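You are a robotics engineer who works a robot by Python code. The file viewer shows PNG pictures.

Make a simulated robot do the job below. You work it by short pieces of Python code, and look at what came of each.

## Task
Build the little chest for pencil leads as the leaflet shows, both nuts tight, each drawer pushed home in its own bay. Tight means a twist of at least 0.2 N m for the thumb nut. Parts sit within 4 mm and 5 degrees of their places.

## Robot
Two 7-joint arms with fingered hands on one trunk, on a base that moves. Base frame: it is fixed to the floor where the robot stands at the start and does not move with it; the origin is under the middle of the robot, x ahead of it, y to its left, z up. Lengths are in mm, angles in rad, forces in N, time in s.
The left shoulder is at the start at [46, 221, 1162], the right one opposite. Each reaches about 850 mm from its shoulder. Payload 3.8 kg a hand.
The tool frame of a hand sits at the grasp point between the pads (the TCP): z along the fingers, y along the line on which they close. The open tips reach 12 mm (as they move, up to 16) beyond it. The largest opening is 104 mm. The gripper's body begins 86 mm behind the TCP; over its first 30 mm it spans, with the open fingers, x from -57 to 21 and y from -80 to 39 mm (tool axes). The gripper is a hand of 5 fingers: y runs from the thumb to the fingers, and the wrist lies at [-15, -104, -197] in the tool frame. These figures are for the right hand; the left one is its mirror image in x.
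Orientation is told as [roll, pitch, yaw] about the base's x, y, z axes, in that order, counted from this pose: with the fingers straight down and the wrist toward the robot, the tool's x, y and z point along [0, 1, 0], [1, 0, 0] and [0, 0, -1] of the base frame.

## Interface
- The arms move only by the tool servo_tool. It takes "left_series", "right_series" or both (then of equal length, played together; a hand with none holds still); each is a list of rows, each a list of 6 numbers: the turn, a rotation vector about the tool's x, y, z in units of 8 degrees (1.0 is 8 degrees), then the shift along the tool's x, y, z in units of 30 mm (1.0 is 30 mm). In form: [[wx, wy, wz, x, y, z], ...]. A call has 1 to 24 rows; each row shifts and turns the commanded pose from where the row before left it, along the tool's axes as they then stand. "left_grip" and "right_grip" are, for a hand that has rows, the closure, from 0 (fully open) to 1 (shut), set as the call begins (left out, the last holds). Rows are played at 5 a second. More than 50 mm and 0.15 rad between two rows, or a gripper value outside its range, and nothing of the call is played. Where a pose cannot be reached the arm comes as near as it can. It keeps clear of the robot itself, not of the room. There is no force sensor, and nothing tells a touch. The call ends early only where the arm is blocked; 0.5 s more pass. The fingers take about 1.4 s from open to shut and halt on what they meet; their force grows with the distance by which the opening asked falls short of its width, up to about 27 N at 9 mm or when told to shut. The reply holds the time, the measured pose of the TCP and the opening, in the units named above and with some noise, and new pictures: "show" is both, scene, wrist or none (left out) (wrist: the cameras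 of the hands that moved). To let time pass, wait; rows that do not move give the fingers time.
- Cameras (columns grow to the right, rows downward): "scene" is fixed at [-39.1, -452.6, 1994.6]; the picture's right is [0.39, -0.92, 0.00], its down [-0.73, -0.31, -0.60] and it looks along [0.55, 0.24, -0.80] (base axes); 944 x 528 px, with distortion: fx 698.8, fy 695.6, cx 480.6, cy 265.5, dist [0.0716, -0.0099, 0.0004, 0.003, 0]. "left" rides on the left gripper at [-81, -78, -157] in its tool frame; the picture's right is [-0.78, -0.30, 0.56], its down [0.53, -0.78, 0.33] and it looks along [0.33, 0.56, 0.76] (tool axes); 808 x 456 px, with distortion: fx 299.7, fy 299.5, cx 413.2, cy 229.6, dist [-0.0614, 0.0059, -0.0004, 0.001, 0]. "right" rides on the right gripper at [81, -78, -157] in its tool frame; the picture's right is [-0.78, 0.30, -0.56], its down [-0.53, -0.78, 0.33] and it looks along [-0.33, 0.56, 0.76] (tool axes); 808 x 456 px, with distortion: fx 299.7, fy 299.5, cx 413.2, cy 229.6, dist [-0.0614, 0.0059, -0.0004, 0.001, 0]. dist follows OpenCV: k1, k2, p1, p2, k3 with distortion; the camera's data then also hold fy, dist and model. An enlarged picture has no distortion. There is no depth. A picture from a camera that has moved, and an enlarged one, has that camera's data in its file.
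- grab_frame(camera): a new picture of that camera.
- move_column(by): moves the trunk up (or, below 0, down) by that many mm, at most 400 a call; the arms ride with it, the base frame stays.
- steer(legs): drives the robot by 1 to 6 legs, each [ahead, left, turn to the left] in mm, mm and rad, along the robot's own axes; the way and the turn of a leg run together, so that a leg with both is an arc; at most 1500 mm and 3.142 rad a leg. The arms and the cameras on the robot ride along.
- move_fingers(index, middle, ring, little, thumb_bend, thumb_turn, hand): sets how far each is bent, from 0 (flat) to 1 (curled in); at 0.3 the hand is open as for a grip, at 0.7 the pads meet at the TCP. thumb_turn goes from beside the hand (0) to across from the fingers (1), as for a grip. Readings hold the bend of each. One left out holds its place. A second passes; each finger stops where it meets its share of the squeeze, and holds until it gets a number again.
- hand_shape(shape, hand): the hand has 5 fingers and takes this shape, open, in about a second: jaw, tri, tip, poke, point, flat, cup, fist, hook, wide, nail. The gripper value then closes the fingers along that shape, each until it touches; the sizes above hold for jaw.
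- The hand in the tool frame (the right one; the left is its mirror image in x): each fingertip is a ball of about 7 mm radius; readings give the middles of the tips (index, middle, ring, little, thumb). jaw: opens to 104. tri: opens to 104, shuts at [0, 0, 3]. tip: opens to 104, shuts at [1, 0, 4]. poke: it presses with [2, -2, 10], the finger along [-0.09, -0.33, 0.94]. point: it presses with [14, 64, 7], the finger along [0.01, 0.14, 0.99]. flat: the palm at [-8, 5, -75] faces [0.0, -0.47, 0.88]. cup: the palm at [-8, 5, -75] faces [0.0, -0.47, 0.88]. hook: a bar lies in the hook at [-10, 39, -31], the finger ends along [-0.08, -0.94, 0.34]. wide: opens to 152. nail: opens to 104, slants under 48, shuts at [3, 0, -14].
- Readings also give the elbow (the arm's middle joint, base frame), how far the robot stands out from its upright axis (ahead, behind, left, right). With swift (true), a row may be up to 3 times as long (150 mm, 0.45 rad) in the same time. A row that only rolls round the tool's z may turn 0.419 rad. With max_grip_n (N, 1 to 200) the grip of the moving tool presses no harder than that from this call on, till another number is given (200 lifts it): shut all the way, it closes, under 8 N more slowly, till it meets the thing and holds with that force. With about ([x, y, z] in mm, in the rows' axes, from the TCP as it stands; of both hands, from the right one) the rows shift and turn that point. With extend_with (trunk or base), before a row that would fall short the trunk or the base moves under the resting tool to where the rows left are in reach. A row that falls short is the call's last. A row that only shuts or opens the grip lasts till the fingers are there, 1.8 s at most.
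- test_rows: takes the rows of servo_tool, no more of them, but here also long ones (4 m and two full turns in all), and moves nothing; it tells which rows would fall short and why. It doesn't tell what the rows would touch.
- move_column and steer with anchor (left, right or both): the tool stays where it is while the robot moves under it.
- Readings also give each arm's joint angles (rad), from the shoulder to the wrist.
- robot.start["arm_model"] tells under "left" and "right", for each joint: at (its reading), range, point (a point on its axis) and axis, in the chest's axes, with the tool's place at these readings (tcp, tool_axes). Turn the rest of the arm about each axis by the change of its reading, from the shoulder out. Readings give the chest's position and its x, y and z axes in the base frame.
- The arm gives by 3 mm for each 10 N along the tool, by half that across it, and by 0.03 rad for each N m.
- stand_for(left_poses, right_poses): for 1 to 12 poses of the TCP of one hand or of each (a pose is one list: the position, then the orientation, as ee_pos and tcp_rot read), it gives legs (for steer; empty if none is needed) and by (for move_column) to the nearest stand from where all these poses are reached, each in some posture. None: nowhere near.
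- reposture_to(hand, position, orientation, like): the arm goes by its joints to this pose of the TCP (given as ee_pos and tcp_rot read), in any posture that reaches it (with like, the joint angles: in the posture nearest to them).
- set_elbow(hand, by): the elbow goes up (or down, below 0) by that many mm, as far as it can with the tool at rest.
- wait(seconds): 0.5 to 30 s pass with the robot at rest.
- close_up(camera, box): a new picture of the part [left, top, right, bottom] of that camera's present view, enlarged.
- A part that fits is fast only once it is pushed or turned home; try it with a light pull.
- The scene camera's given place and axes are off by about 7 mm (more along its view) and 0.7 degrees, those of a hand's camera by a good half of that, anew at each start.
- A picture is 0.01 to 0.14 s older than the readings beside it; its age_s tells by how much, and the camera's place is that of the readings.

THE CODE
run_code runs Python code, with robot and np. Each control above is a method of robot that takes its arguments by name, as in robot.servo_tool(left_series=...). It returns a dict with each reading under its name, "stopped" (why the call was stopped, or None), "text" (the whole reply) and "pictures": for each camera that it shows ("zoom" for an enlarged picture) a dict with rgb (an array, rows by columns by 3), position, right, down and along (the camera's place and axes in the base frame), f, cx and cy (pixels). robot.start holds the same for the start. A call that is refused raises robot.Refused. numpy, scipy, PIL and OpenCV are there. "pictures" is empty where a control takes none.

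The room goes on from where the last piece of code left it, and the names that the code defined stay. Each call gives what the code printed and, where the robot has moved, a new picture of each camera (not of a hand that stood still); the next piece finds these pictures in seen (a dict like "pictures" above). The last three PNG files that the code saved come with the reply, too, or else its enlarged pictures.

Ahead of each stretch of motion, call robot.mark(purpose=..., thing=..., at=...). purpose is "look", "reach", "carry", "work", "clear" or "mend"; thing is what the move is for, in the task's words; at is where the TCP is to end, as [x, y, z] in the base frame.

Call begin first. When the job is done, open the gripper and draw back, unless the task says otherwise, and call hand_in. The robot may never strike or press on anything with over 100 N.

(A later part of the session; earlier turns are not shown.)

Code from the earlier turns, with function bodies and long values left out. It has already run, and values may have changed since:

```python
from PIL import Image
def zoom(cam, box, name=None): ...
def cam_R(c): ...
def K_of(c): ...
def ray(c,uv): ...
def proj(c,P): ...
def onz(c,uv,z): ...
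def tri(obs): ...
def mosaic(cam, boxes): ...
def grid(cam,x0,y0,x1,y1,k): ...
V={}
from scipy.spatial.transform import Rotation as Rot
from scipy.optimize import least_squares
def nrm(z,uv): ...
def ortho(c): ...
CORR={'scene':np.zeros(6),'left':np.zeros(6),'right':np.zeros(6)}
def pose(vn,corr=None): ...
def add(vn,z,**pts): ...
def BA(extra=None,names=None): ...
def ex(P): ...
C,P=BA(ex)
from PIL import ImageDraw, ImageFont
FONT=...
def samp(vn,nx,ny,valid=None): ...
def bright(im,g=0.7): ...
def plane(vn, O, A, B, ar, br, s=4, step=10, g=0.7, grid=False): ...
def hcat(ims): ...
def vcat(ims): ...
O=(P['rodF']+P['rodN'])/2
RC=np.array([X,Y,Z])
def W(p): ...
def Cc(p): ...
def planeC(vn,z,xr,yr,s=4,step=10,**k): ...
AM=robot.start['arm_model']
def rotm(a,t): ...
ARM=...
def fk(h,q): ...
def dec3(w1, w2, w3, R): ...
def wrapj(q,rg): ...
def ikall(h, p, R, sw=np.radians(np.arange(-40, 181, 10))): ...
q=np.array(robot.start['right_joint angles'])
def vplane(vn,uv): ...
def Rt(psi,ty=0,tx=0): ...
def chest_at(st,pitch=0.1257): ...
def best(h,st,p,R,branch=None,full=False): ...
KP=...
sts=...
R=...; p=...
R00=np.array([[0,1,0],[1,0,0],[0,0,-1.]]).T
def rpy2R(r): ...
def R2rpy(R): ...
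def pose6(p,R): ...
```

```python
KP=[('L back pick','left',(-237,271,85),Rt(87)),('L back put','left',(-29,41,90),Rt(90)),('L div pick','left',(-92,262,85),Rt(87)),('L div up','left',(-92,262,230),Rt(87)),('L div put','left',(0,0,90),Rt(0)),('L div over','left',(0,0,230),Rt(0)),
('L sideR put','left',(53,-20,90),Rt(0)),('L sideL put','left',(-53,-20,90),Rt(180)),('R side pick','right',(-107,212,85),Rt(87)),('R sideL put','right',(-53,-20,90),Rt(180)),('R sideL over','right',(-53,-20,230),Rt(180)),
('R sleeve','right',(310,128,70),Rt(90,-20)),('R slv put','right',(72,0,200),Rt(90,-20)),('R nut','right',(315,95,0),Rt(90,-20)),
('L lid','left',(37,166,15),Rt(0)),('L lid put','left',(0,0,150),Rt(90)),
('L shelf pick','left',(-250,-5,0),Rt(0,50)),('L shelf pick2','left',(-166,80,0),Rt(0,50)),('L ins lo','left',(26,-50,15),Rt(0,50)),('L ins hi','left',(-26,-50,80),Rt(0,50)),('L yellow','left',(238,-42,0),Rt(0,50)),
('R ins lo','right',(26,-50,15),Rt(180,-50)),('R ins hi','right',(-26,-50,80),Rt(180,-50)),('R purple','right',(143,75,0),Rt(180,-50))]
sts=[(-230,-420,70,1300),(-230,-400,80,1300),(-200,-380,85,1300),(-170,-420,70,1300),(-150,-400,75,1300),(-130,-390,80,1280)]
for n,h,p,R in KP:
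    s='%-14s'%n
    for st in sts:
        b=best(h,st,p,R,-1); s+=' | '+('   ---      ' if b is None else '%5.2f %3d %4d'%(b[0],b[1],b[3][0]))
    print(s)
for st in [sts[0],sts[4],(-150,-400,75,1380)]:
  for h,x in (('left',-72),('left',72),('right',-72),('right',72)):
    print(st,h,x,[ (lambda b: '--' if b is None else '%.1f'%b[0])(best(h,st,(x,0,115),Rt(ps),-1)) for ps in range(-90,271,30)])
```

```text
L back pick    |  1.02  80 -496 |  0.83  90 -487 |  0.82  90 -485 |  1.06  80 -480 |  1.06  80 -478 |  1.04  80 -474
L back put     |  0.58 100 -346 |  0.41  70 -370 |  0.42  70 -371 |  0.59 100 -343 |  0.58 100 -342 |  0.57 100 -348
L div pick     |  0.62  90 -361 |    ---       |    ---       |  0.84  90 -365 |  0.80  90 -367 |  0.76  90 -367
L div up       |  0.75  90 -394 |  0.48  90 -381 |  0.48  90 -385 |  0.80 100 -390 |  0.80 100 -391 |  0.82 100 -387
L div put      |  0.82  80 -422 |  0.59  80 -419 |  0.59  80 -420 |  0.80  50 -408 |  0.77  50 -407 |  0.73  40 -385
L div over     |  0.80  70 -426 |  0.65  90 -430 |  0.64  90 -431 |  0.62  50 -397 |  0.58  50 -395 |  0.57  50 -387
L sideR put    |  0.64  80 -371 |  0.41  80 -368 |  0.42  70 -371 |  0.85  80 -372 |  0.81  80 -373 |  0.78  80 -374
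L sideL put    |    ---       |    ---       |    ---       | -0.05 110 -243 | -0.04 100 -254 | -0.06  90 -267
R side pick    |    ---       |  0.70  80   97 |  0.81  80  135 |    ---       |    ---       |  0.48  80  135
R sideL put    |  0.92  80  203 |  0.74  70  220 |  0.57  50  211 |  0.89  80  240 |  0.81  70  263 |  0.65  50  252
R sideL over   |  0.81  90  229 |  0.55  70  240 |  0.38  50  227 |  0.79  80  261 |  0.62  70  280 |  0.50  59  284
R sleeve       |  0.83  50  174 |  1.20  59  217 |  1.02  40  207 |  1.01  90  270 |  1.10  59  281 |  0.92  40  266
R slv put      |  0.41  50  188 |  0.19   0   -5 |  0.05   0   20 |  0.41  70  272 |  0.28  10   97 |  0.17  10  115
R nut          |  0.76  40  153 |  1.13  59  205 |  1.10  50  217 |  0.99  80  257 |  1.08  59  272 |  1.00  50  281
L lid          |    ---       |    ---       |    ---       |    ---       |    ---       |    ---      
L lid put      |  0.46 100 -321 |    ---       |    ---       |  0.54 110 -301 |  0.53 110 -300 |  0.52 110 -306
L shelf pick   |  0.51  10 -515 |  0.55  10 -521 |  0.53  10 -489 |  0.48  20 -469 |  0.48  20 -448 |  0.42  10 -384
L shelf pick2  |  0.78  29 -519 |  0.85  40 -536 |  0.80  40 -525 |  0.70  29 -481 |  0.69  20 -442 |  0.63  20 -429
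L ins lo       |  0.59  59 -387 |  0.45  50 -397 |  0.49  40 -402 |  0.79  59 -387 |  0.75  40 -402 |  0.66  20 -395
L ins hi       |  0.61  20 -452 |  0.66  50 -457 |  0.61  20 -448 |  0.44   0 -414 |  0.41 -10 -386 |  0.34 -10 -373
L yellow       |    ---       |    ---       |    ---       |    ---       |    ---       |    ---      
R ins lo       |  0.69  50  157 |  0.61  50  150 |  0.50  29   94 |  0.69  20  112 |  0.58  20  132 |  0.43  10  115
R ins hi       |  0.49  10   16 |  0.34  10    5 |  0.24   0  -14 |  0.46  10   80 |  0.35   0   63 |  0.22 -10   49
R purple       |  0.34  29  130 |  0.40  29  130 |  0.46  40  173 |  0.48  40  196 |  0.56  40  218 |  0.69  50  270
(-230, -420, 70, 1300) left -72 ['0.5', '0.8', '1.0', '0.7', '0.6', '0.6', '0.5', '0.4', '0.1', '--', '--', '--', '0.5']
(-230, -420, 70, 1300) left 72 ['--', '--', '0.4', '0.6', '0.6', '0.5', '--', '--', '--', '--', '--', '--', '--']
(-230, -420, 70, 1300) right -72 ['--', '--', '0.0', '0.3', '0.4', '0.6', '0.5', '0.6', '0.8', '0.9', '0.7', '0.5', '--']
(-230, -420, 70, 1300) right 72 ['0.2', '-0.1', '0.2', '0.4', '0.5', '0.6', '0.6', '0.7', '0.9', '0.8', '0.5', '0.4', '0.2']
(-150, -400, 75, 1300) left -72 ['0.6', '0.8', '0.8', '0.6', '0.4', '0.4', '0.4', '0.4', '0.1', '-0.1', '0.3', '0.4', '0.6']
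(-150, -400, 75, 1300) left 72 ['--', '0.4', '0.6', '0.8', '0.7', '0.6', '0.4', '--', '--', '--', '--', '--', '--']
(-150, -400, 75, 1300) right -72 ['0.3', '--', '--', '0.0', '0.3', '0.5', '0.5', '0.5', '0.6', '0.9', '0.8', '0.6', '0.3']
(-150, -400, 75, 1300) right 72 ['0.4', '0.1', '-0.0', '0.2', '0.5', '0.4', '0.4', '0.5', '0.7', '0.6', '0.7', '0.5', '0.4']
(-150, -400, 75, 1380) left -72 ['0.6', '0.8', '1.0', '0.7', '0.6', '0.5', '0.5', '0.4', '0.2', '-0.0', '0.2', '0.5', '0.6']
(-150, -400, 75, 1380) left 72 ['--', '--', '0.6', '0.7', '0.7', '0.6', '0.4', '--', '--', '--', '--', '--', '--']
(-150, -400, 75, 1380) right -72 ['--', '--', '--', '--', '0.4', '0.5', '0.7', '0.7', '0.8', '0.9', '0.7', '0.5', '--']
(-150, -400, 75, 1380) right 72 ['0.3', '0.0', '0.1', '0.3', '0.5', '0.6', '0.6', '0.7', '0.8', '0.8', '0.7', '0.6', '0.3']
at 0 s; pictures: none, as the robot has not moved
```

```python
ST=(-190,-395,78,1300)
LOG=[]
def keep(r):
    global RD
    RD={**globals().get('RD',{}),**{k:v for k,v in r.items() if k not in('pictures','text')}}
    LOG.append({k:v for k,v in r.items() if k!='pictures'})
    if r.get('stopped'): print('STOPPED',r['stopped'])
    return r
RD={k:v for k,v in robot.start.items() if k not in('pictures','text','arm_model')}
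def mark(purpose,thing,p): robot.mark(purpose=purpose,thing=thing,at=[float(v) for v in np.round(W(p),1)])
b=best('right',ST,(130,-60,260),Rt(140),-1); print(b)
c,Rc=chest_at(ST); pc=Rc.T@(np.array([130,-60,260.])-c); Rr=Rc.T@Rt(140)
o=[t for t in ikall('right',pc,Rr,np.radians([20,30,40,50])) if t[2][5]<0]
for t in o: print(t[0],t[1],t[2],c+Rc@t[3])
mark('reach','back panel',(-237,271,85))
r=keep(robot.move_column(by=135)); print(r['text'])
```

```text
(np.float64(0.3147692461184479), np.float64(40.0), array([ 0.21,  0.78,  0.16,  2.2 ,  1.36, -1.65, -0.54]), array([ 248.8 , -392.83,  281.8 ]))
0.07824663866142023 20.0 [ 0.29  0.46  0.24  2.2   1.15 -1.93 -0.63] [ 182.93 -354.17  233.15]
0.21578646658384315 29.999999999999996 [ 0.25  0.62  0.2   2.2   1.26 -1.79 -0.58] [ 217.51 -374.89  254.15]
0.3147692461184479 40.0 [ 0.21  0.78  0.16  2.2   1.36 -1.65 -0.54] [ 248.8  -392.83  281.8 ]
0.3147692461184479 50.0 [ 0.18  0.94  0.12  2.2   1.46 -1.5  -0.52] [ 275.87 -407.44  315.27]
t: 2.2
left_ee_pos: [580.8, 139.6, 1246.5]
left_tcp_rot: [-0.002, 0.005, -0.001]
left_gripper_width: 103.8
left_shape: jaw
left_bend: [0.3, 0.3, 0.3, 0.3, 0.3, 0.97]
left_fingertips: [[-5.1, 57.9, 3.1], [10.9, 59.3, 4.4], [28.0, 59.9, -0.4], [43.2, 56.4, -18.8], [0.9, -58.0, 1.7]]
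left_joint angles: [1.103, 0.117, -0.302, 1.543, 0.246, -1.93, 0.318]
left_elbow: [286.0, 245.4, 1193.0]
right_ee_pos: [445.5, -270.3, 1240.8]
right_tcp_rot: [0.0, 0.004, 0.0]
right_gripper_width: 103.6
right_shape: jaw
right_bend: [0.3, 0.3, 0.3, 0.3, 0.3, 0.97]
right_fingertips: [[6.4, 58.3, 3.0], [-11.4, 59.5, 4.4], [-27.8, 59.2, 0.0], [-42.8, 56.8, -19.5], [0.4, -58.3, 2.0]]
right_joint angles: [1.143, 1.182, -0.635, 2.112, -1.927, 1.648, -2.405]
right_elbow: [140.4, -483.8, 1269.0]
trunk travel left (down, up): [-374.0, 83.0]
robot x, y, heading: [-0.4, 0.7, -0.004]
stands out: [657.0, 316.0, 308.0, 562.0]
chest position: [-23.7, 0.2, 1302.5]
chest axes: [[0.9998, 0.0, -0.0197], [0.0, 1.0, 0.0001], [0.0197, -0.0001, 0.9998]]
at 2 s; pictures: scene, right, left
```

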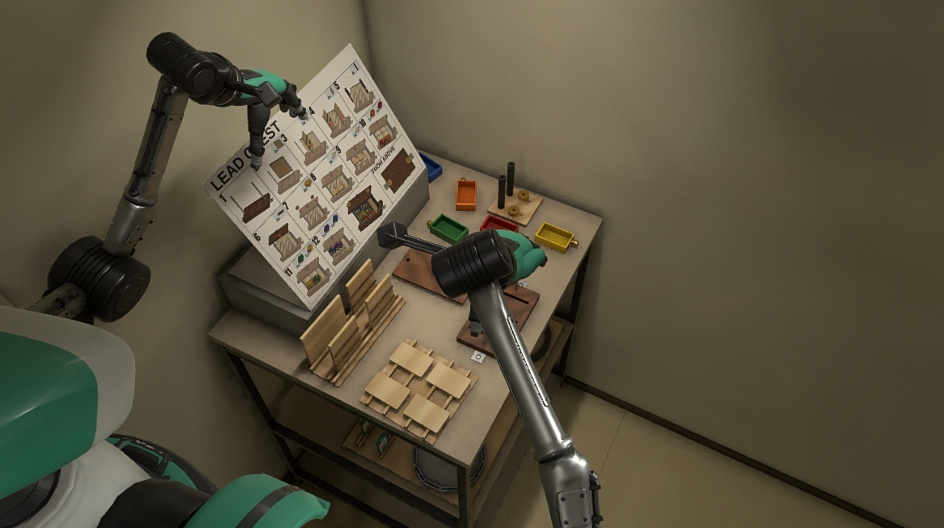

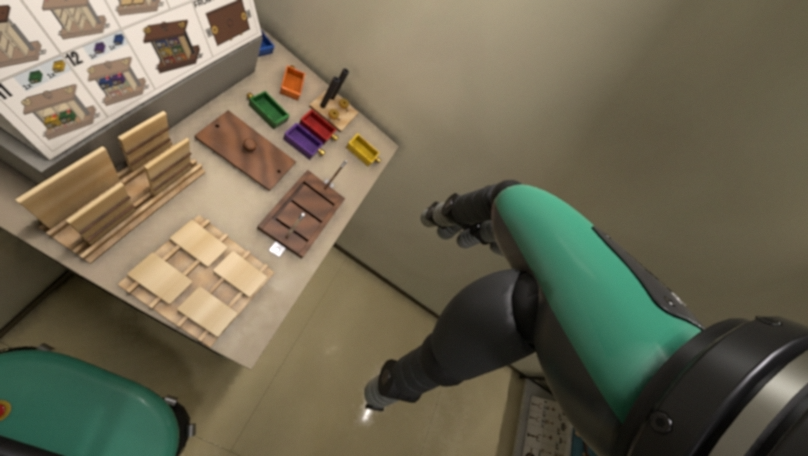

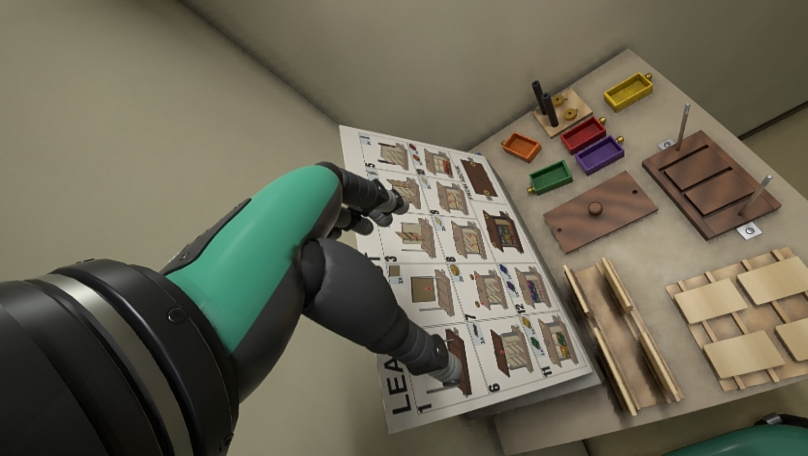

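```python
def snap(name,cam,boxes=None,gridargs=None):
    c=robot.grab_frame(camera=cam)['pictures'][cam]
    V[name]=dict(cam=cam,c=c,z=[],rd=dict(RD))
    if boxes: V[name]['z']=[zoom(cam,b) for b in boxes]
    if gridargs: V[name]['z']+=grid(cam,*gridargs)
    return V[name]
snap('L1','left',gridargs=(490,60,808,420,4)); snap('R1','right',gridargs=(10,30,400,350,4))
z=zoom('scene',[205,130,355,215],'a.png'); z=zoom('left',[370,200,560,400],'b.png')
z=zoom('scene',[455,270,560,370],'c.png'); V['S0']['z2']=[z]
```

```text
at 2 s; pictures: a.png, b.png, c.png
```

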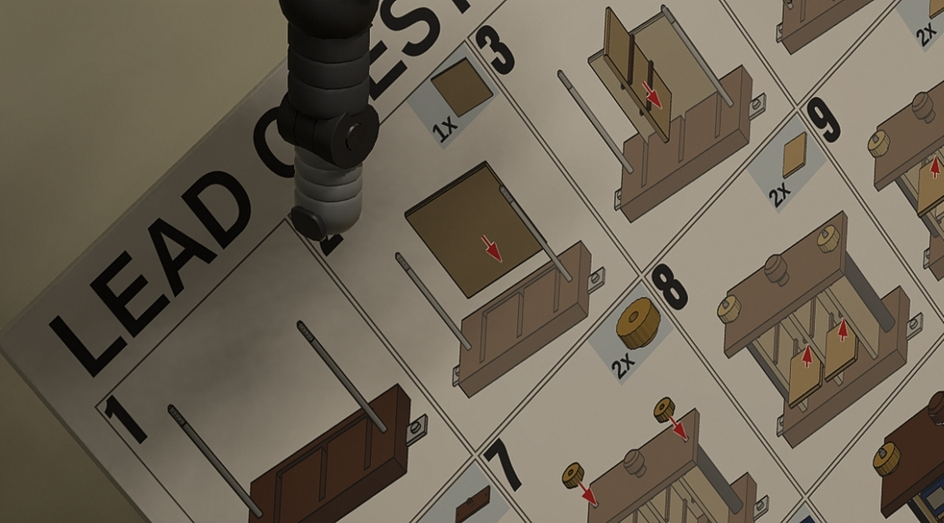

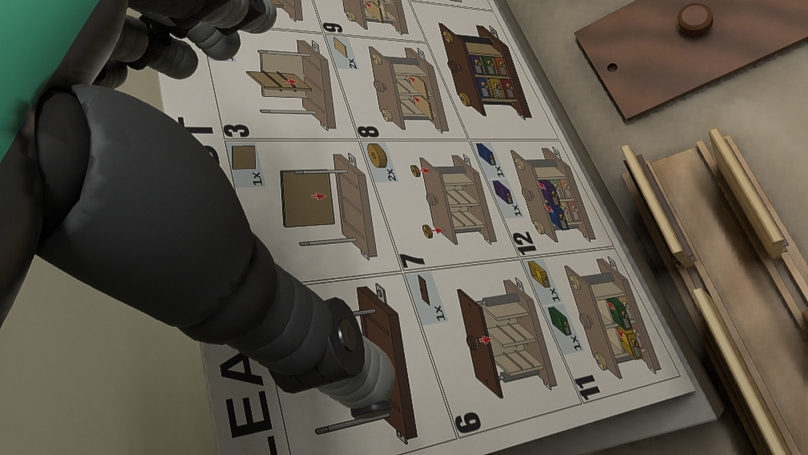

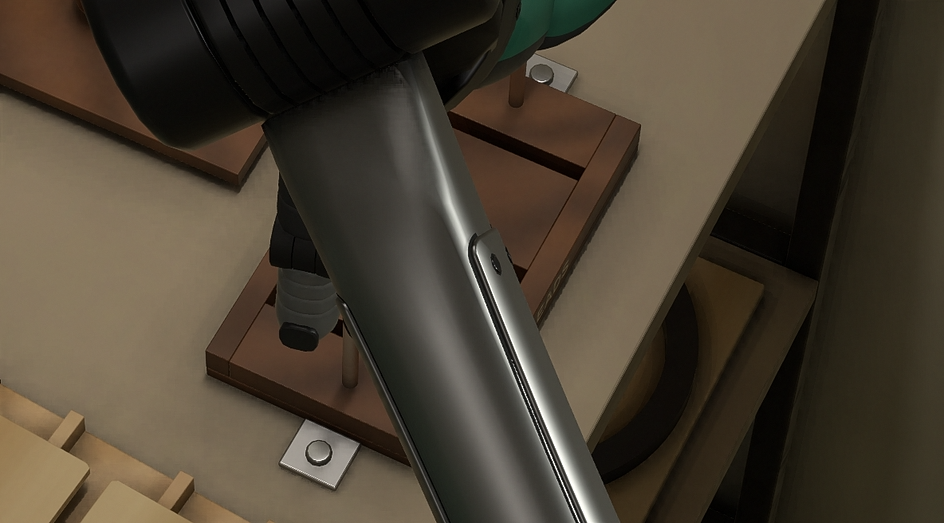

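```python
def chest_at(st):
    x,y,hd,zc=st; f=(zc-1165)/137.4; Rz=rotm([0,0,1],np.radians(hd)); return np.array([x,y,zc-811.5])+Rz@[7.6-31*f,0,0],Rz@rotm([0,1,0],0.1257-0.106*f)
sts=[(-190,-385,78,1302),(-180,-375,82,1302),(-170,-370,85,1302),(-170,-385,78,1302)]
for n,h,p,R in KP:
    s='%-14s'%n
    for st in sts:
        b=best(h,st,p,R,-1); s+=' | '+('   ---      ' if b is None else '%5.2f %3d %4d'%(b[0],b[1],b[3][0]))
    print(s)
```

```text
L back pick    |  0.94  90 -473 |  0.88  90 -467 |  0.83  90 -460 |  0.99  80 -468
L back put     |  0.54  80 -363 |  0.52  80 -363 |  0.51  70 -369 |  0.60  90 -354
L div pick     |  0.48  80 -340 |  0.42  80 -335 |    ---       |  0.56  80 -344
L div up       |  0.63  90 -379 |  0.57  90 -375 |  0.53  90 -370 |  0.70  90 -379
L div put      |  0.74  80 -415 |  0.69  80 -414 |  0.66  80 -412 |  0.80  80 -415
L div over     |  0.80  90 -428 |  0.75  90 -427 |  0.72  90 -426 |  0.76  59 -414
L sideR put    |  0.57  70 -369 |  0.53  70 -368 |  0.50  70 -367 |  0.64  80 -366
L sideL put    |    ---       |    ---       |    ---       |    ---      
R side pick    |  0.50  80   85 |  0.62  80  112 |  0.69  80  128 |  0.45  80   89
R sideL put    |  0.83  70  234 |  0.72  59  236 |  0.66  50  226 |  0.83  70  248
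R sideL over   |  0.64  70  255 |  0.53  59  254 |  0.46  50  241 |  0.63  70  267
R sleeve       |  1.17  70  250 |  1.15  70  271 |  1.05  50  246 |  1.22  80  280
R slv put      |  0.28   0   26 |  0.19   0   38 |  0.14   0   49 |  0.28   0   43
R nut          |  1.10  70  239 |  1.22  70  259 |  1.13  59  254 |  1.16  70  259
L lid          |    ---       |    ---       |    ---       |    ---      
L lid put      |  0.45  90 -330 |  0.41  90 -330 |  0.39  80 -339 |  0.48 100 -317
L shelf pick   |  0.56  10 -476 |  0.56  10 -465 |  0.57  10 -450 |  0.55  20 -484
L shelf pick2  |  0.83  40 -519 |  0.84  40 -513 |  0.84  40 -506 |  0.80  29 -486
L ins lo       |  0.58  50 -393 |  0.57  40 -399 |  0.58  40 -399 |  0.65  50 -393
L ins hi       |  0.60  10 -440 |  0.59  10 -437 |  0.58  10 -433 |  0.54   0 -419
L yellow       |    ---       |    ---       |    ---       |    ---      
R ins lo       |  0.64  29  113 |  0.57  29  119 |  0.53  20   85 |  0.62  20   99
R ins hi       |  0.39   0    8 |  0.32   0   17 |  0.28   0   30 |  0.38   0   35
R purple       |  0.44  40  174 |  0.47  40  182 |  0.49  40  189 |  0.48  40  191
at 2 s; pictures: none, as the robot has not moved
```

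```python
ST=(-170,-380,80,1302)
def chest_now():
    return np.array(RD['chest position'],float),Rot.from_matrix(np.array(RD['chest axes'],float).T).as_matrix()
c,Rc=chest_at(ST); pc=Rc.T@(np.array([130,-50,280.])-c); Rr=Rc.T@Rt(135)
o=[t for t in ikall('right',pc,Rr,np.radians([35])) if t[2][5]<0]
for t in o: print(t[0],t[1],t[2],c+Rc@t[3])
cn,Rn=chest_now(); pw=cn+Rn@pc; Rw=Rn@Rr; print(pw,Cc(pw),R2rpy(Rw))
robot.mark(purpose='reach',thing='side wall',at=[float(v) for v in pw])
try:
    r=keep(robot.reposture_to(hand='right',position=[float(v) for v in pw],orientation=[float(v) for v in R2rpy(Rw)],like=[float(v) for v in o[0][2]])); print(r['text'])
except robot.Refused as e: print('REF',e)
```

```text
0.2747604795251699 35.0 [ 0.19  0.67  0.15  2.21  1.23 -1.73 -0.43] [ 243.76 -368.78  271.58]
[ 376.76 -237.92 1092.1 ] [-294.1   -54.98  280.6 ] [-0.   -0.    0.96]
t: 7.1
left_ee_pos: [580.2, 139.5, 1247.5]
left_tcp_rot: [-0.002, 0.005, -0.001]
left_gripper_width: 103.8
left_shape: jaw
left_bend: [0.3, 0.3, 0.3, 0.3, 0.3, 0.97]
left_fingertips: [[-5.1, 57.9, 3.1], [10.9, 59.3, 4.4], [28.0, 59.9, -0.4], [43.2, 56.4, -18.8], [0.9, -58.0, 1.7]]
left_joint angles: [1.107, 0.117, -0.302, 1.541, 0.246, -1.934, 0.318]
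left_elbow: [285.3, 244.7, 1192.1]
right_ee_pos: [376.7, -238.0, 1092.2]
right_tcp_rot: [-0.002, -0.002, 0.963]
right_gripper_width: 103.8
right_shape: jaw
right_bend: [0.3, 0.3, 0.3, 0.3, 0.3, 0.97]
right_fingertips: [[6.4, 58.3, 3.0], [-11.4, 59.5, 4.4], [-27.7, 60.4, 0.0], [-42.8, 56.8, -19.5], [0.4, -58.3, 2.0]]
right_joint angles: [0.154, 0.836, 0.108, 2.211, 1.335, -1.581, -0.389]
right_elbow: [71.4, -442.4, 1113.0]
trunk travel left (down, up): [-374.0, 83.0]
robot x, y, heading: [-0.4, 0.7, -0.004]
stands out: [656.0, 316.0, 308.0, 518.0]
chest position: [-24.2, 0.5, 1304.2]
chest axes: [[0.9998, 0.0, -0.0199], [0.0, 1.0, 0.0001], [0.0199, -0.0001, 0.9998]]
at 7 s; pictures: scene, right
```

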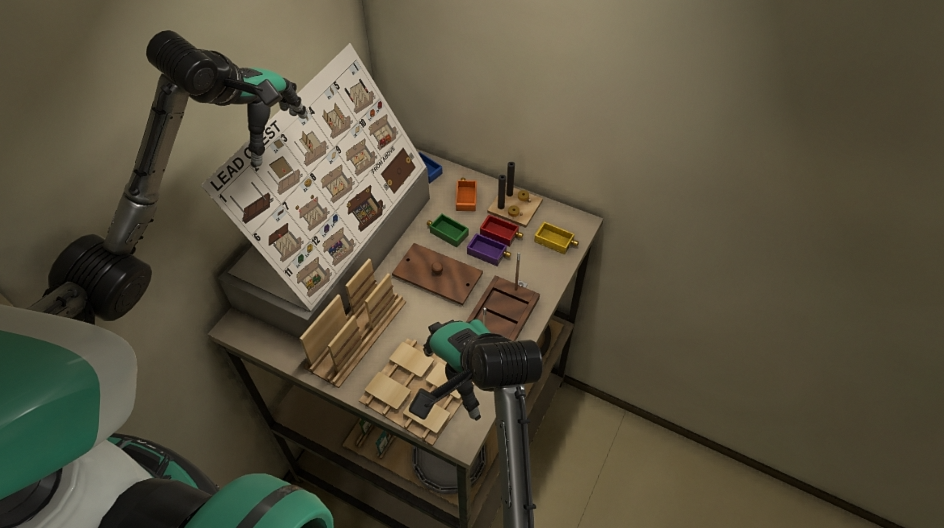

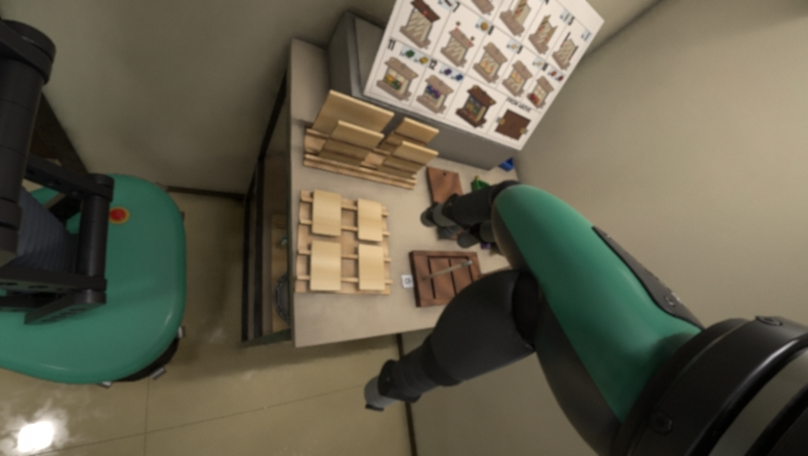

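```python
snap('R2','right',gridargs=(280,80,530,320,4))
V['S1']=dict(cam='scene',c=robot.grab_frame(camera='scene')['pictures']['scene'],z=grid('scene',380,230,570,360,5.5))
def baseC():
    x,y,h=RD['robot x, y, heading']; p=Cc([x,y,0]); return np.array([p[0],p[1],np.degrees(h)+4.264])
def leg(a,b):
    th=np.radians(b[2]-a[2]); h=np.radians(a[2]); d=np.array([[np.cos(h),np.sin(h)],[-np.sin(h),np.cos(h)]])@(np.array(b[:2])-np.array(a[:2]))
    if abs(th)>1e-4:
        Vm=np.array([[np.sin(th),-(1-np.cos(th))],[1-np.cos(th),np.sin(th)]])/th; d=np.linalg.solve(Vm,d)
    return [float(d[0]),float(d[1]),float(th)]
a=baseC(); w1=np.array([-690,-230,a[2]]); w2=np.array([-260,-480,78.])
legs=[leg(a,w1),leg(w1,w2)]; print(legs)
# clearance along the arc
for f in np.linspace(0,1,9):
    l=np.array(legs[1])*f; th=l[2]; Vm=np.eye(2) if th<1e-6 else np.array([[np.sin(th),-(1-np.cos(th))],[1-np.cos(th),np.sin(th)]])/th
    h=np.radians(w1[2]); p=w1[:2]+np.array([[np.cos(h),-np.sin(h)],[np.sin(h),np.cos(h)]])@Vm@l[:2]
    print(p,np.degrees(h+th).round(),np.linalg.norm(p-[-298,-86]).round())
mark('reach','back panel',(-237,271,85))
r=keep(robot.steer(legs=legs)); print(r['text']); print(baseC())
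```

```text
[[-29.126177218162674, -383.8376462836416, 0.0], [172.0690278007839, -505.1872496118332, 1.2909359772505387]]
[-690. -230.] 4.0 418.0
[-659.26 -289.13] 13.0 414.0
[-619.43 -342.55] 23.0 411.0
[-571.53 -388.87] 32.0 408.0
[-516.8 -426.9] 41.0 405.0
[-456.68 -455.64] 50.0 402.0
[-392.72 -474.35] 60.0 400.0
[-326.59 -482.54] 69.0 398.0
[-260. -480.] 78.0 396.0
t: 13.9
left_ee_pos: [412.1, -70.3, 1246.5]
left_tcp_rot: [0.001, 0.004, 1.283]
left_gripper_width: 103.8
left_shape: jaw
left_bend: [0.3, 0.3, 0.3, 0.3, 0.3, 0.97]
left_fingertips: [[-5.1, 57.9, 3.1], [10.9, 59.3, 4.4], [28.0, 59.9, -0.4], [43.2, 56.4, -18.8], [0.9, -58.0, 1.7]]
left_joint angles: [1.107, 0.117, -0.302, 1.543, 0.246, -1.934, 0.318]
left_elbow: [227.3, -320.3, 1192.5]
right_ee_pos: [716.4, -373.1, 1091.1]
right_tcp_rot: [-0.003, -0.002, 2.247]
right_gripper_width: 103.8
right_shape: jaw
right_bend: [0.3, 0.3, 0.3, 0.3, 0.3, 0.97]
right_fingertips: [[6.4, 58.3, 3.0], [-11.4, 59.5, 4.4], [-27.7, 60.4, 0.0], [-42.8, 56.8, -19.5], [0.4, -58.3, 2.0]]
right_joint angles: [0.155, 0.838, 0.106, 2.211, 1.335, -1.581, -0.387]
right_elbow: [824.0, -723.7, 1115.7]
trunk travel left (down, up): [-373.0, 83.0]
robot x, y, heading: [377.8, -666.8, 1.279]
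stands out: [656.0, 365.0, 317.0, 518.0]
chest position: [373.5, -688.8, 1303.0]
chest axes: [[0.2842, 0.9586, -0.0196], [-0.9588, 0.2842, -0.0001], [0.0055, 0.0189, 0.9998]]
cut short: leg 2
[-261.17 -482.59   77.55]
at 14 s; pictures: scene, right, left, 111_zoom.png, 112_zoom.png, 113_zoom.png
```

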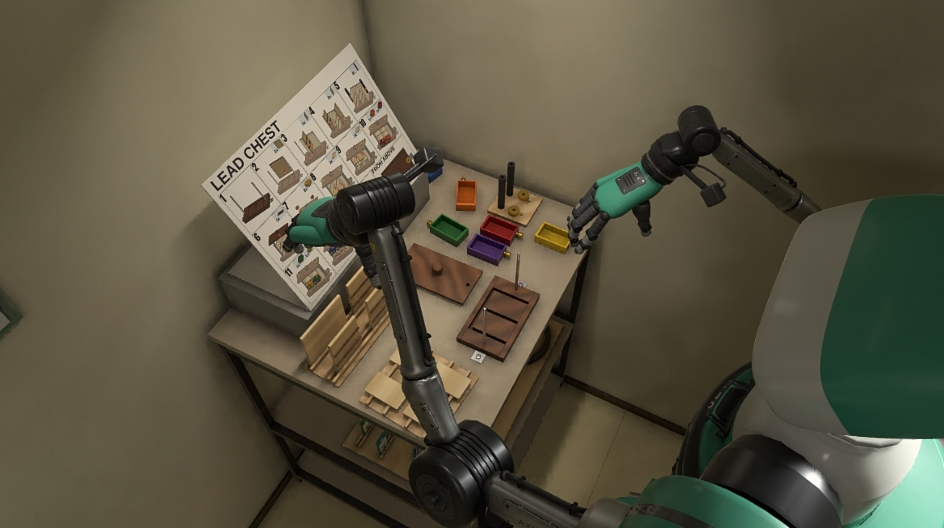

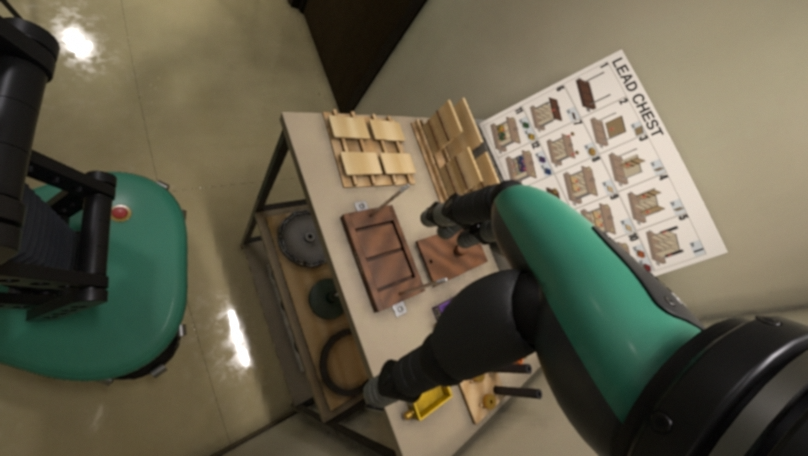

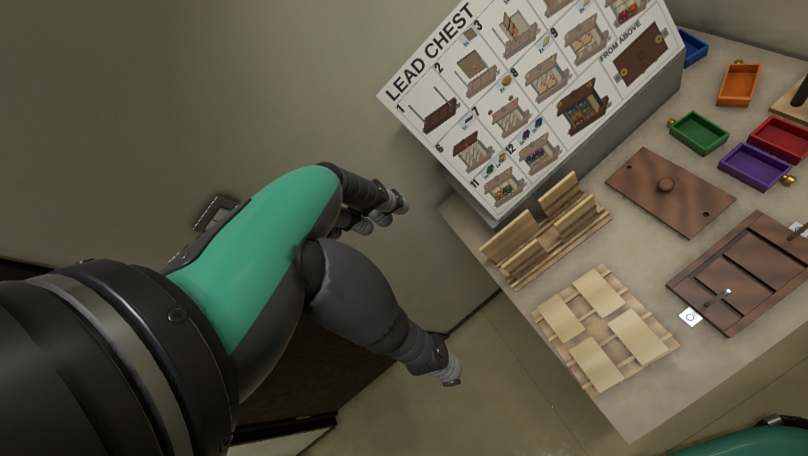

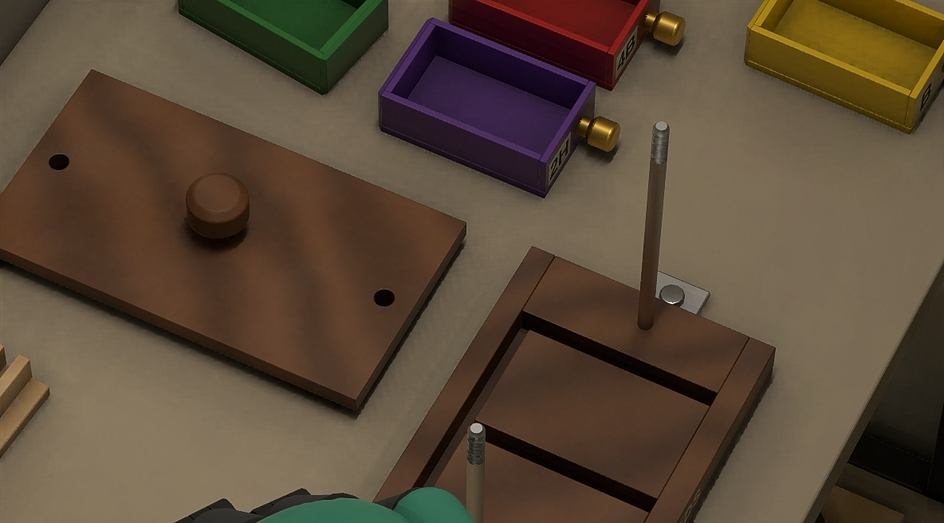

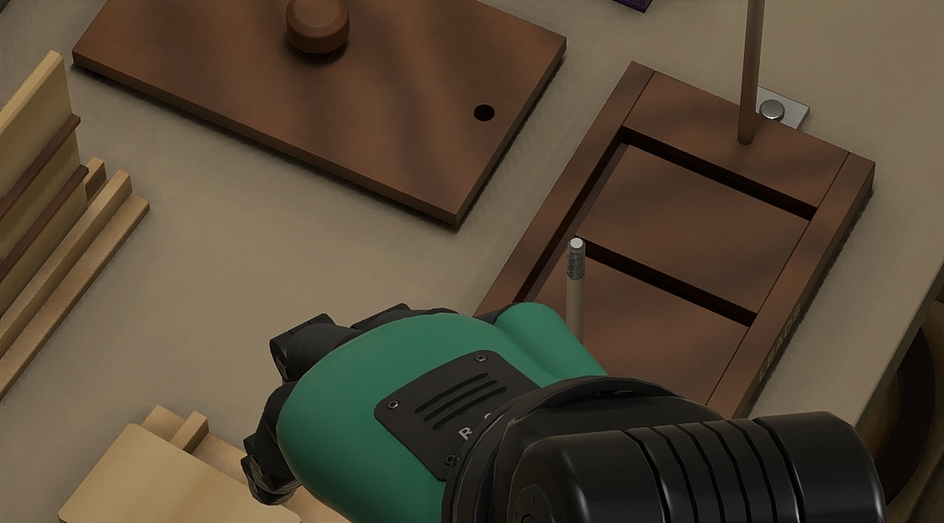

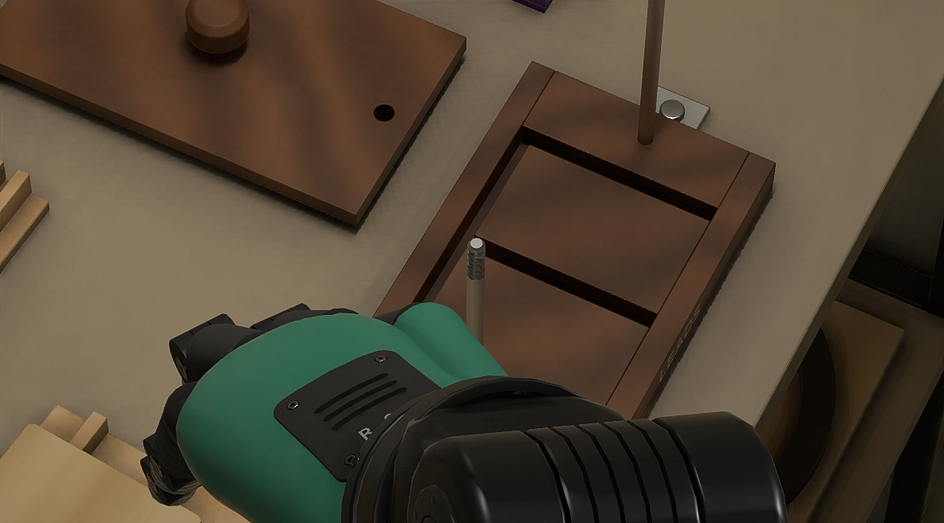

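```python
snap('L2','left',gridargs=(470,20,808,400,4)); snap('R3','right',gridargs=(310,90,550,430,4))
V['S1']['z']=grid('scene',440,250,570,375,5.5)+V['S1']['z'][:2]
ST=(-195,-378,78,1302)
r=keep(robot.steer(legs=[leg(baseC(),ST[:3])])); print(r['text']); print(baseC())
Image.new('RGB',(8,8)).save('a.png')
```

```text
t: 16.1
left_ee_pos: [481.0, 28.3, 1247.1]
left_tcp_rot: [0.001, 0.005, 1.288]
left_gripper_width: 103.8
left_shape: jaw
left_bend: [0.3, 0.3, 0.3, 0.3, 0.3, 0.97]
left_fingertips: [[-5.1, 57.9, 3.1], [10.9, 59.3, 4.4], [28.0, 59.9, -0.4], [43.2, 56.4, -18.8], [0.9, -58.0, 1.7]]
left_joint angles: [1.107, 0.117, -0.302, 1.543, 0.246, -1.934, 0.318]
left_elbow: [294.1, -224.1, 1189.3]
right_ee_pos: [786.1, -270.7, 1092.9]
right_tcp_rot: [-0.003, 0.0, 2.254]
right_gripper_width: 103.8
right_shape: jaw
right_bend: [0.3, 0.3, 0.3, 0.3, 0.3, 0.97]
right_fingertips: [[6.4, 58.3, 3.0], [-11.4, 59.5, 4.4], [-27.7, 60.4, 0.0], [-42.8, 56.8, -19.5], [0.4, -58.3, 2.0]]
right_joint angles: [0.155, 0.838, 0.106, 2.211, 1.335, -1.581, -0.387]
right_elbow: [892.8, -620.4, 1116.5]
trunk travel left (down, up): [-373.0, 83.0]
robot x, y, heading: [457.1, -565.3, 1.288]
stands out: [656.0, 355.0, 329.0, 518.0]
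chest position: [446.2, -589.8, 1302.5]
chest axes: [[0.2778, 0.9604, -0.0195], [-0.9606, 0.2778, 0.0], [0.0054, 0.0187, 0.9998]]
[-189.63 -375.48   78.06]
at 16 s; pictures: scene, right, left, a.png
```

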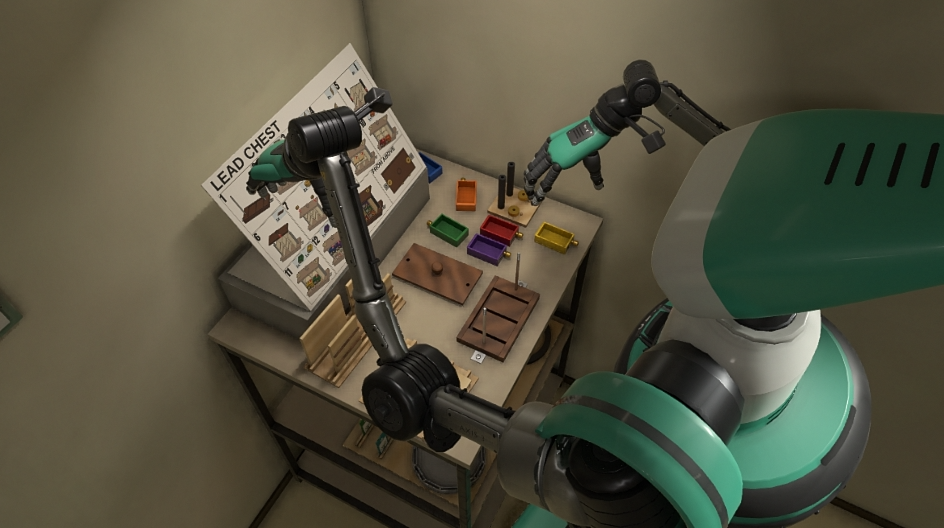

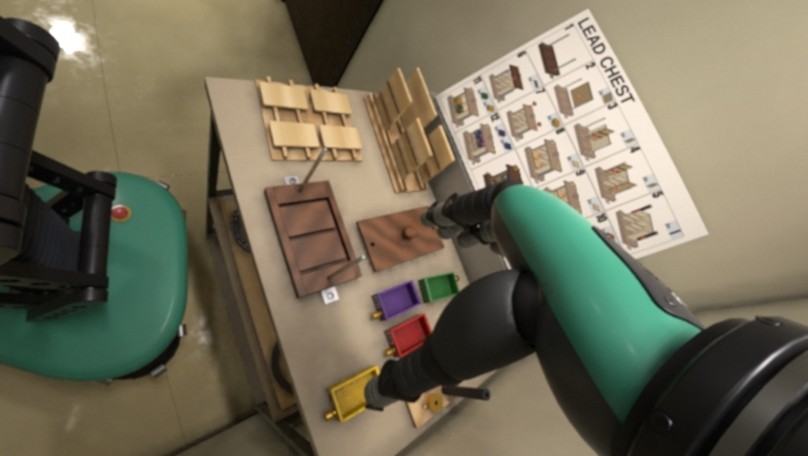

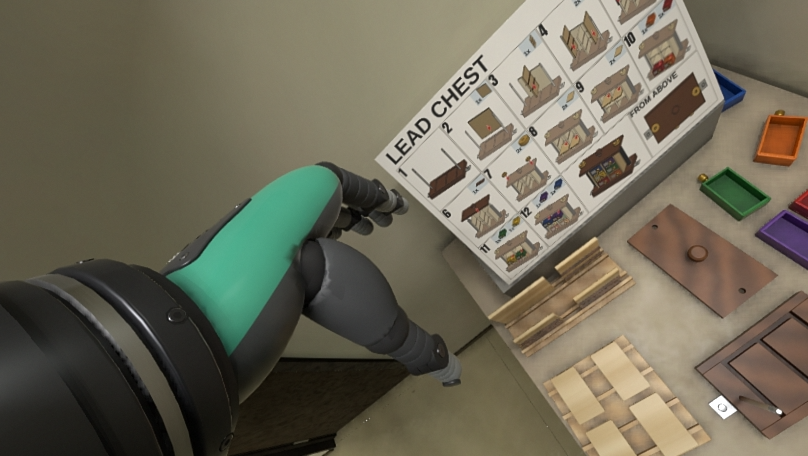

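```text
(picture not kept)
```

```python
snap('L3','left',gridargs=(470,60,808,456,4)); snap('R4','right',gridargs=(240,60,500,430,4))
def poseC(vn,corr=None,dv=None):
    v=V[vn]; d=(corr or CORR)[v['cam']]
    if '_R' not in v: v['_R']=ortho(v['c'])
    R=v['_R']; p=np.array(v['c']['position'],float)
    if dv is None: dv=v.get('dv',np.zeros(6))
    p=p+dv[:3]; R=R@Rot.from_rotvec(dv[3:]).as_matrix().T
    p=p+d[:3]@R; R=Rot.from_rotvec(d[3:]).as_matrix().T@R
    return (p-O)@RC.T, R@RC.T
def seg(a,b,step=3,trim=1.5):
    a=np.array(a,float);b=np.array(b,float);return ('s',a,b,step,trim)
def circ(c,r,n=16,axis=(0,0,1),arc=(0,360)): return ('c',np.array(c,float),r,n,np.array(axis,float),arc)
def epts(e,n=None):
    if e[0]=='s':
        L=np.linalg.norm(e[2]-e[1]); n=n or max(2,int((L-2*e[4])/e[3])+1); t=(e[2]-e[1])/L
        return e[1]+np.linspace(e[4],L-e[4],n)[:,None]*t, np.tile(t,(n,1))
    ax=e[4]/np.linalg.norm(e[4]); u=np.array([1.,0,0]) if abs(ax[0])<0.9 else np.array([0,1.,0]); u=u-ax*(ax@u); u/=np.linalg.norm(u); w=np.cross(ax,u)
    a=np.radians(np.linspace(e[5][0],e[5][1],e[3],endpoint=False)); 
    return e[1]+e[2]*(np.cos(a)[:,None]*u+np.sin(a)[:,None]*w), -np.sin(a)[:,None]*u+np.cos(a)[:,None]*w
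def pn(ps,Pts):
    q=(np.asarray(Pts,float)-ps[0])@ps[1].T; return q[...,:2]/q[...,2:], q[...,2]
def inzoom(vn,n):
    ok=np.zeros(len(n),bool)
    for z in V[vn]['z']:
        u=n[:,0]*z['f']+z['cx'];w=n[:,1]*z['f']+z['cy'];h,ww=z['rgb'].shape[:2]
        ok|=(u>8)&(u<ww-8)&(w>8)&(w<h-8)
    return ok
from scipy.ndimage import gaussian_filter1d
def findedges(vn,Pts,Tg,w=2.0,thr=4.0,sm=0.25):
    ps=poseC(vn); n,dep=pn(ps,Pts); n2,_=pn(ps,Pts+Tg*0.5); t=n2-n; t/=np.linalg.norm(t,axis=1,keepdims=True)+1e-12; nr=np.c_[-t[:,1],t[:,0]]
    s=np.arange(-w-0.8,w+0.81,0.08); prof=0
    for k in (-0.5,-0.25,0,0.25,0.5):
        g=n[:,None,:]+(s[None,:,None]*nr[:,None,:]+k*t[:,None,:])/dep[:,None,None]
        prof=prof+samp(vn,g[...,0],g[...,1]).astype(float)/5
    gr=np.linalg.norm(gaussian_filter1d(prof,sm/0.08,axis=1,order=1),axis=2)/0.08
    pk=(gr>=np.roll(gr,1,1))&(gr>=np.roll(gr,-1,1))&(np.abs(s)<=w)[None]
    sc=np.where(pk,np.sqrt(gr)*np.exp(-0.5*(s/(0.8*w))**2)[None],0); i=sc.argmax(1); ar=np.arange(len(i))
    ok=(sc[ar,i]>0)&(gr[ar,i]>thr)&(dep>20)&inzoom(vn,n)
    return n+(s[i]/dep)[:,None]*nr,nr,ok
def fit(model,x0,sig,views,ws=(2.5,1.2,0.7),free_dv=None,free_corr=False,verbose=True,thr=4.0,escale=0.25,sm=0.25):
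    # model(x)-> list of (edge, views or None); x0,sig dicts
    keys=list(x0); xp=np.array([x0[k] for k in keys],float); sg=np.array([sig.get(k,sig.get('*',5.)) for k in keys]); x=xp.copy()
    fv=list(free_dv or {}); cams=['scene','left','right'] if free_corr else []
    E0=model(dict(zip(keys,x))); ns=[len(epts(e)[0]) for e,_ in E0]
    def allp(x):
        E=model(dict(zip(keys,x))); pp=[epts(e,n) for (e,_),n in zip(E,ns)]
        return np.concatenate([p[0] for p in pp]),np.concatenate([p[1] for p in pp])
    eid=np.concatenate([[i]*n for i,n in enumerate(ns)])
    use={vn:np.array([E0[i][1] is None or vn in E0[i][1] for i in eid]) for vn in views}
    CS={'scene':np.r_[5,5,8,.008,.008,.008],'left':np.r_[2.5,2.5,4,.004,.004,.004],'right':np.r_[2.5,2.5,4,.004,.004,.004]}
    for w in ws:
        Pts,Tg=allp(x); M={}
        for vn in views:
            ob,nr,ok=findedges(vn,Pts,Tg,w,thr,sm); ok&=use[vn]; M[vn]=(ob[ok],nr[ok],ok)
        def un(y):
            k=len(x); dv={vn:y[k+6*i:k+6*i+6]*free_dv[vn] for i,vn in enumerate(fv)}; k+=6*len(fv)
            cr=dict(CORR); cr.update({c:y[k+6*i:k+6*i+6]*CS[c] for i,c in enumerate(cams)}); return xp+y[:len(x)]*sg,dv,cr
        def rs(y):
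            xx,dv,cr=un(y); Pp,_=allp(xx); r={}
            for vn in views:
                ob,nr,ok=M[vn]; n,dep=pn(poseC(vn,cr,dv.get(vn)),Pp[ok]); r[vn]=((n-ob)*nr).sum(1)*dep
            return r
        c=max(w*0.3,0.25)
        def res(y):
            r=np.concatenate(list(rs(y).values())); r=np.sign(r)*c*np.sqrt(np.log1p((r/c)**2)); return np.r_[r/escale/3,y]
        y0=np.r_[(x-xp)/sg,np.concatenate([V[vn].get('dv',np.zeros(6))/free_dv[vn] for vn in fv]+[CORR[c_]/CS[c_] for c_ in cams]+[np.zeros(0)])]
        s=least_squares(res,y0,max_nfev=12); x,dv,cr=un(s.x)
        for vn in fv: V[vn]['dv']=dv[vn]
        CORR.update(cr)
    if verbose:
        r=rs(s.x); print({vn:(len(r[vn]),round(float(np.median(np.abs(r[vn]))),2) if len(r[vn]) else None) for vn in views})
    global FITSD
    FITSD=dict(zip(keys,np.sqrt(np.diag(np.linalg.inv(s.jac.T@s.jac)))[:len(keys)]*sg))
    return {k:round(float(v),2) for k,v in zip(keys,x)}
def look(vn,Pc,half=(60,40),s=6,edges=(),pts=(),g=0.7,up=(0,0,1),col=(0,255,255)):
    # virtual camera at the view's place, aimed at Pc ; s px per mm at Pc
    p,R=poseC(vn); Pc=np.array(Pc,float); a=Pc-p; d=np.linalg.norm(a); a/=d
    r=np.cross(a,up); r/=np.linalg.norm(r); dn=np.cross(a,r); Rv=np.array([r,dn,a]); f=s*d; Wd,Hd=int(2*half[0]*s),int(2*half[1]*s)
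    uu,vv=np.meshgrid((np.arange(Wd)-Wd/2)/f,(np.arange(Hd)-Hd/2)/f); q=np.stack([uu,vv,np.ones_like(uu)],-1)@Rv@R.T
    im=Image.fromarray(bright(samp(vn,q[...,0]/q[...,2],q[...,1]/q[...,2],q[...,2]>0),g)); D=ImageDraw.Draw(im)
    def px(P): n,_=pn((p,Rv),P); return n*f+[Wd/2,Hd/2]
    for e in edges:
        if isinstance(e[0],tuple):
            if e[1] is not None and vn not in e[1]: continue
            e=e[0]
        for u in px(epts(e)[0]): D.rectangle([u[0]-0.5,u[1]-0.5,u[0]+0.5,u[1]+0.5],fill=col)
    for P_ in pts:
        u=px(np.array(P_,float)); D.line([u[0]-5,u[1],u[0]+5,u[1]],fill=(255,0,255)); D.line([u[0],u[1]-5,u[0],u[1]+5],fill=(255,0,255))
    D.text((3,3),vn,fill=(255,255,0),font=FONT)
    V[vn]['last']=dict(position=p,right=r,down=dn,along=a,f=f,cx=Wd/2,cy=Hd/2)
    return im
def T2(x,y,z,th):
    R=rotm([0,0,1],np.radians(th)); o=np.array([x,y,z]); return lambda a,b,c=0: o+R@np.array([a,b,c],float)
def rect(T,x0,x1,y0,y1,z=0,step=4,trim=2): return [seg(T(x0,y0,z),T(x1,y0,z),step,trim),seg(T(x1,y0,z),T(x1,y1,z),step,trim),seg(T(x1,y1,z),T(x0,y1,z),step,trim),seg(T(x0,y1,z),T(x0,y0,z),step,trim)]
def base_edges(T,p):
    E=rect(T,-p['hw'],p['hw'],p['yf'],p['yb'])
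    gw=p['gw']/2
    for xc in (-p['gx'],0,p['gx']):
        for sgn in (-1,1): E.append(seg(T(xc+sgn*gw,-p['gy']),T(xc+sgn*gw,p['gy']),4))
    E+=[seg(T(-p['gx']-gw,p['gy']+2*gw),T(p['gx']+gw,p['gy']+2*gw),4),seg(T(-p['gx']+gw,p['gy']),T(-gw,p['gy']),4),seg(T(gw,p['gy']),T(p['gx']-gw,p['gy']),4),seg(T(-p['hw'],-p['gy']),T(p['hw'],-p['gy']),5)]
    return E
def world_model(p):
    T=T2(p['bx'],p['by'],p['bz'],p['bt']); E=base_edges(T,p)
    for sx in (-1,1): E.append(circ(T(sx*p['rx'],0,p['rh']),p['rr'],10))
    L=T2(p['lx'],p['ly'],p['lz'],p['lt']); E+=rect(L,-p['lw'],p['lw2'],-p['ll'],p['ll'],step=6)
    for sx in (-1,1): E.append(circ(L(0,sx*p['rx']),p['lhr'],12))
    for k in ('y','g','o'):
        D=T2(p[k+'x'],p[k+'y'],p['dz'],p[k+'t']); E+=rect(D,-p['dw'],p['dw'],-p['dl'],p['dl'],step=5)
    return [(e,None) for e in E]
def cen(ks):
    q=np.array([Cc(P[k]) for k in ks]); return q.mean(0)
print(cen(['y1','y2','y3','y4']),cen(['g1','g2','g3','g4']),cen(['o1','o2','o3','o4']),cen(['lhL','lhR']),Cc(P['lc1']),Cc(P['lc3']))
WM=dict(bx=0.5,by=0,bz=0,bt=0,hw=85,yf=-48.5,yb=54.5,gw=6.4,gx=52.7,gy=38,rx=71.7,rh=123,rr=2.3,lx=34,ly=165,lz=-3.3,lt=0.4,lw=46,lw2=46,ll=83.5,lhr=3.8,yx=237,yy=-13,yt=-1.4,gx_=0,dz=7.3,dw=22,dl=36.5)
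```

```text
[237.49 -13.02   7.25] [151.19 199.49   7.26] [259.19 214.25   7.24] [ 39.6  166.64  -3.27] [85.68 83.36 -3.27] [ -7.16 249.44  -3.28]
at 16 s; pictures: 153_zoom.png, 154_zoom.png, 155_zoom.png
```

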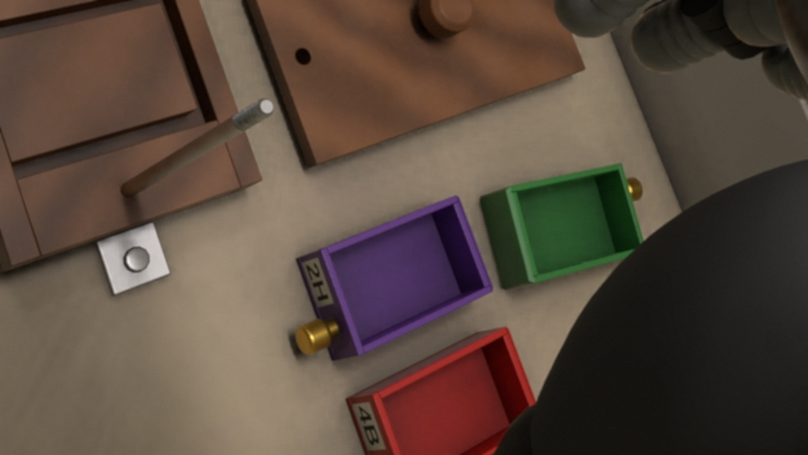

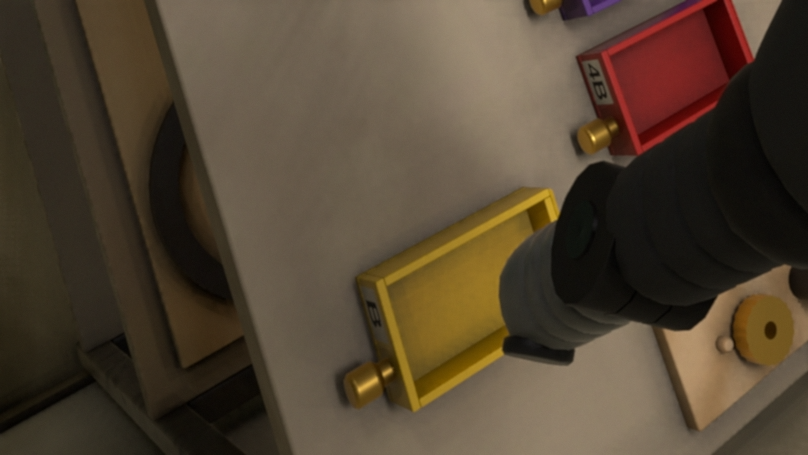

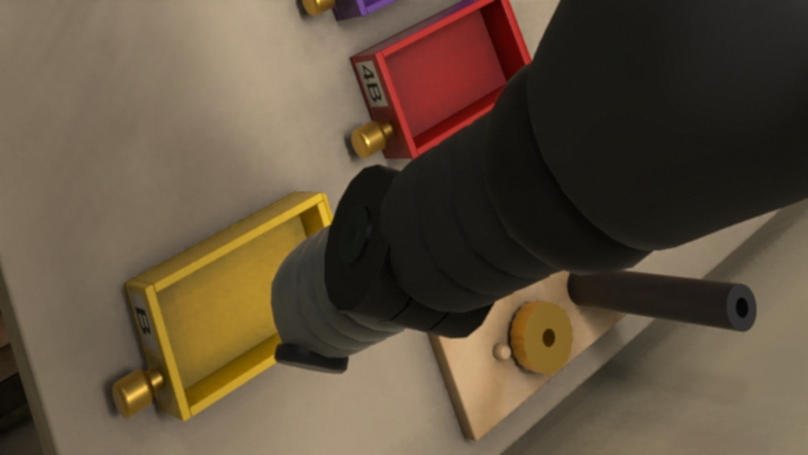

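```python
def world_model(p):
    T=T2(p['bx'],p['by'],p['bz'],p['bt']); E=base_edges(T,p)
    for sx in (-1,1): E.append(circ(T(sx*p['rx'],0,p['rh']),p['rr'],10))
    L=T2(p['lx'],p['ly'],p['lz'],p['lt']); E+=rect(L,-p['lw'],p['lw2'],-p['ll'],p['ll'],step=6)
    for sx in (-1,1): E.append(circ(L(0,sx*p['rx']),p['lhr'],12))
    for k in ('Y','G','O'):
        D=T2(p[k+'x'],p[k+'y'],p['dz'],p[k+'t']); E+=rect(D,-p['dw'],p['dw'],-p['dl'],p['dl'],step=5)
    return [(e,None) for e in E]
WM=dict(bx=0.5,by=0,bz=0,bt=0,hw=85,yf=-48.5,yb=54.5,gw=6.4,gx=52.7,gy=38,rx=71.7,rh=123,rr=2.3,lx=39.6,ly=166.6,lz=-3.3,lt=0.4,lw=46.3,lw2=46.3,ll=83.3,lhr=3.8,Yx=237.5,Yy=-13,Yt=-1.4,Gx=151.2,Gy=199.5,Gt=-8,Ox=259.2,Oy=214.2,Ot=-64.2,dz=7.3,dw=22,dl=36.5)
E=world_model(WM)
ims=[look(v,(20,50,0),(130,110),2,E,up=(0,1,0)) for v in ('L0','L1','L2','L3','R0','R1','R2','R3','R4')]
vcat([hcat(ims[0:3]),hcat(ims[3:6]),hcat(ims[6:9])]).save('a.png')
```

```text
at 16 s; pictures: a.png
```

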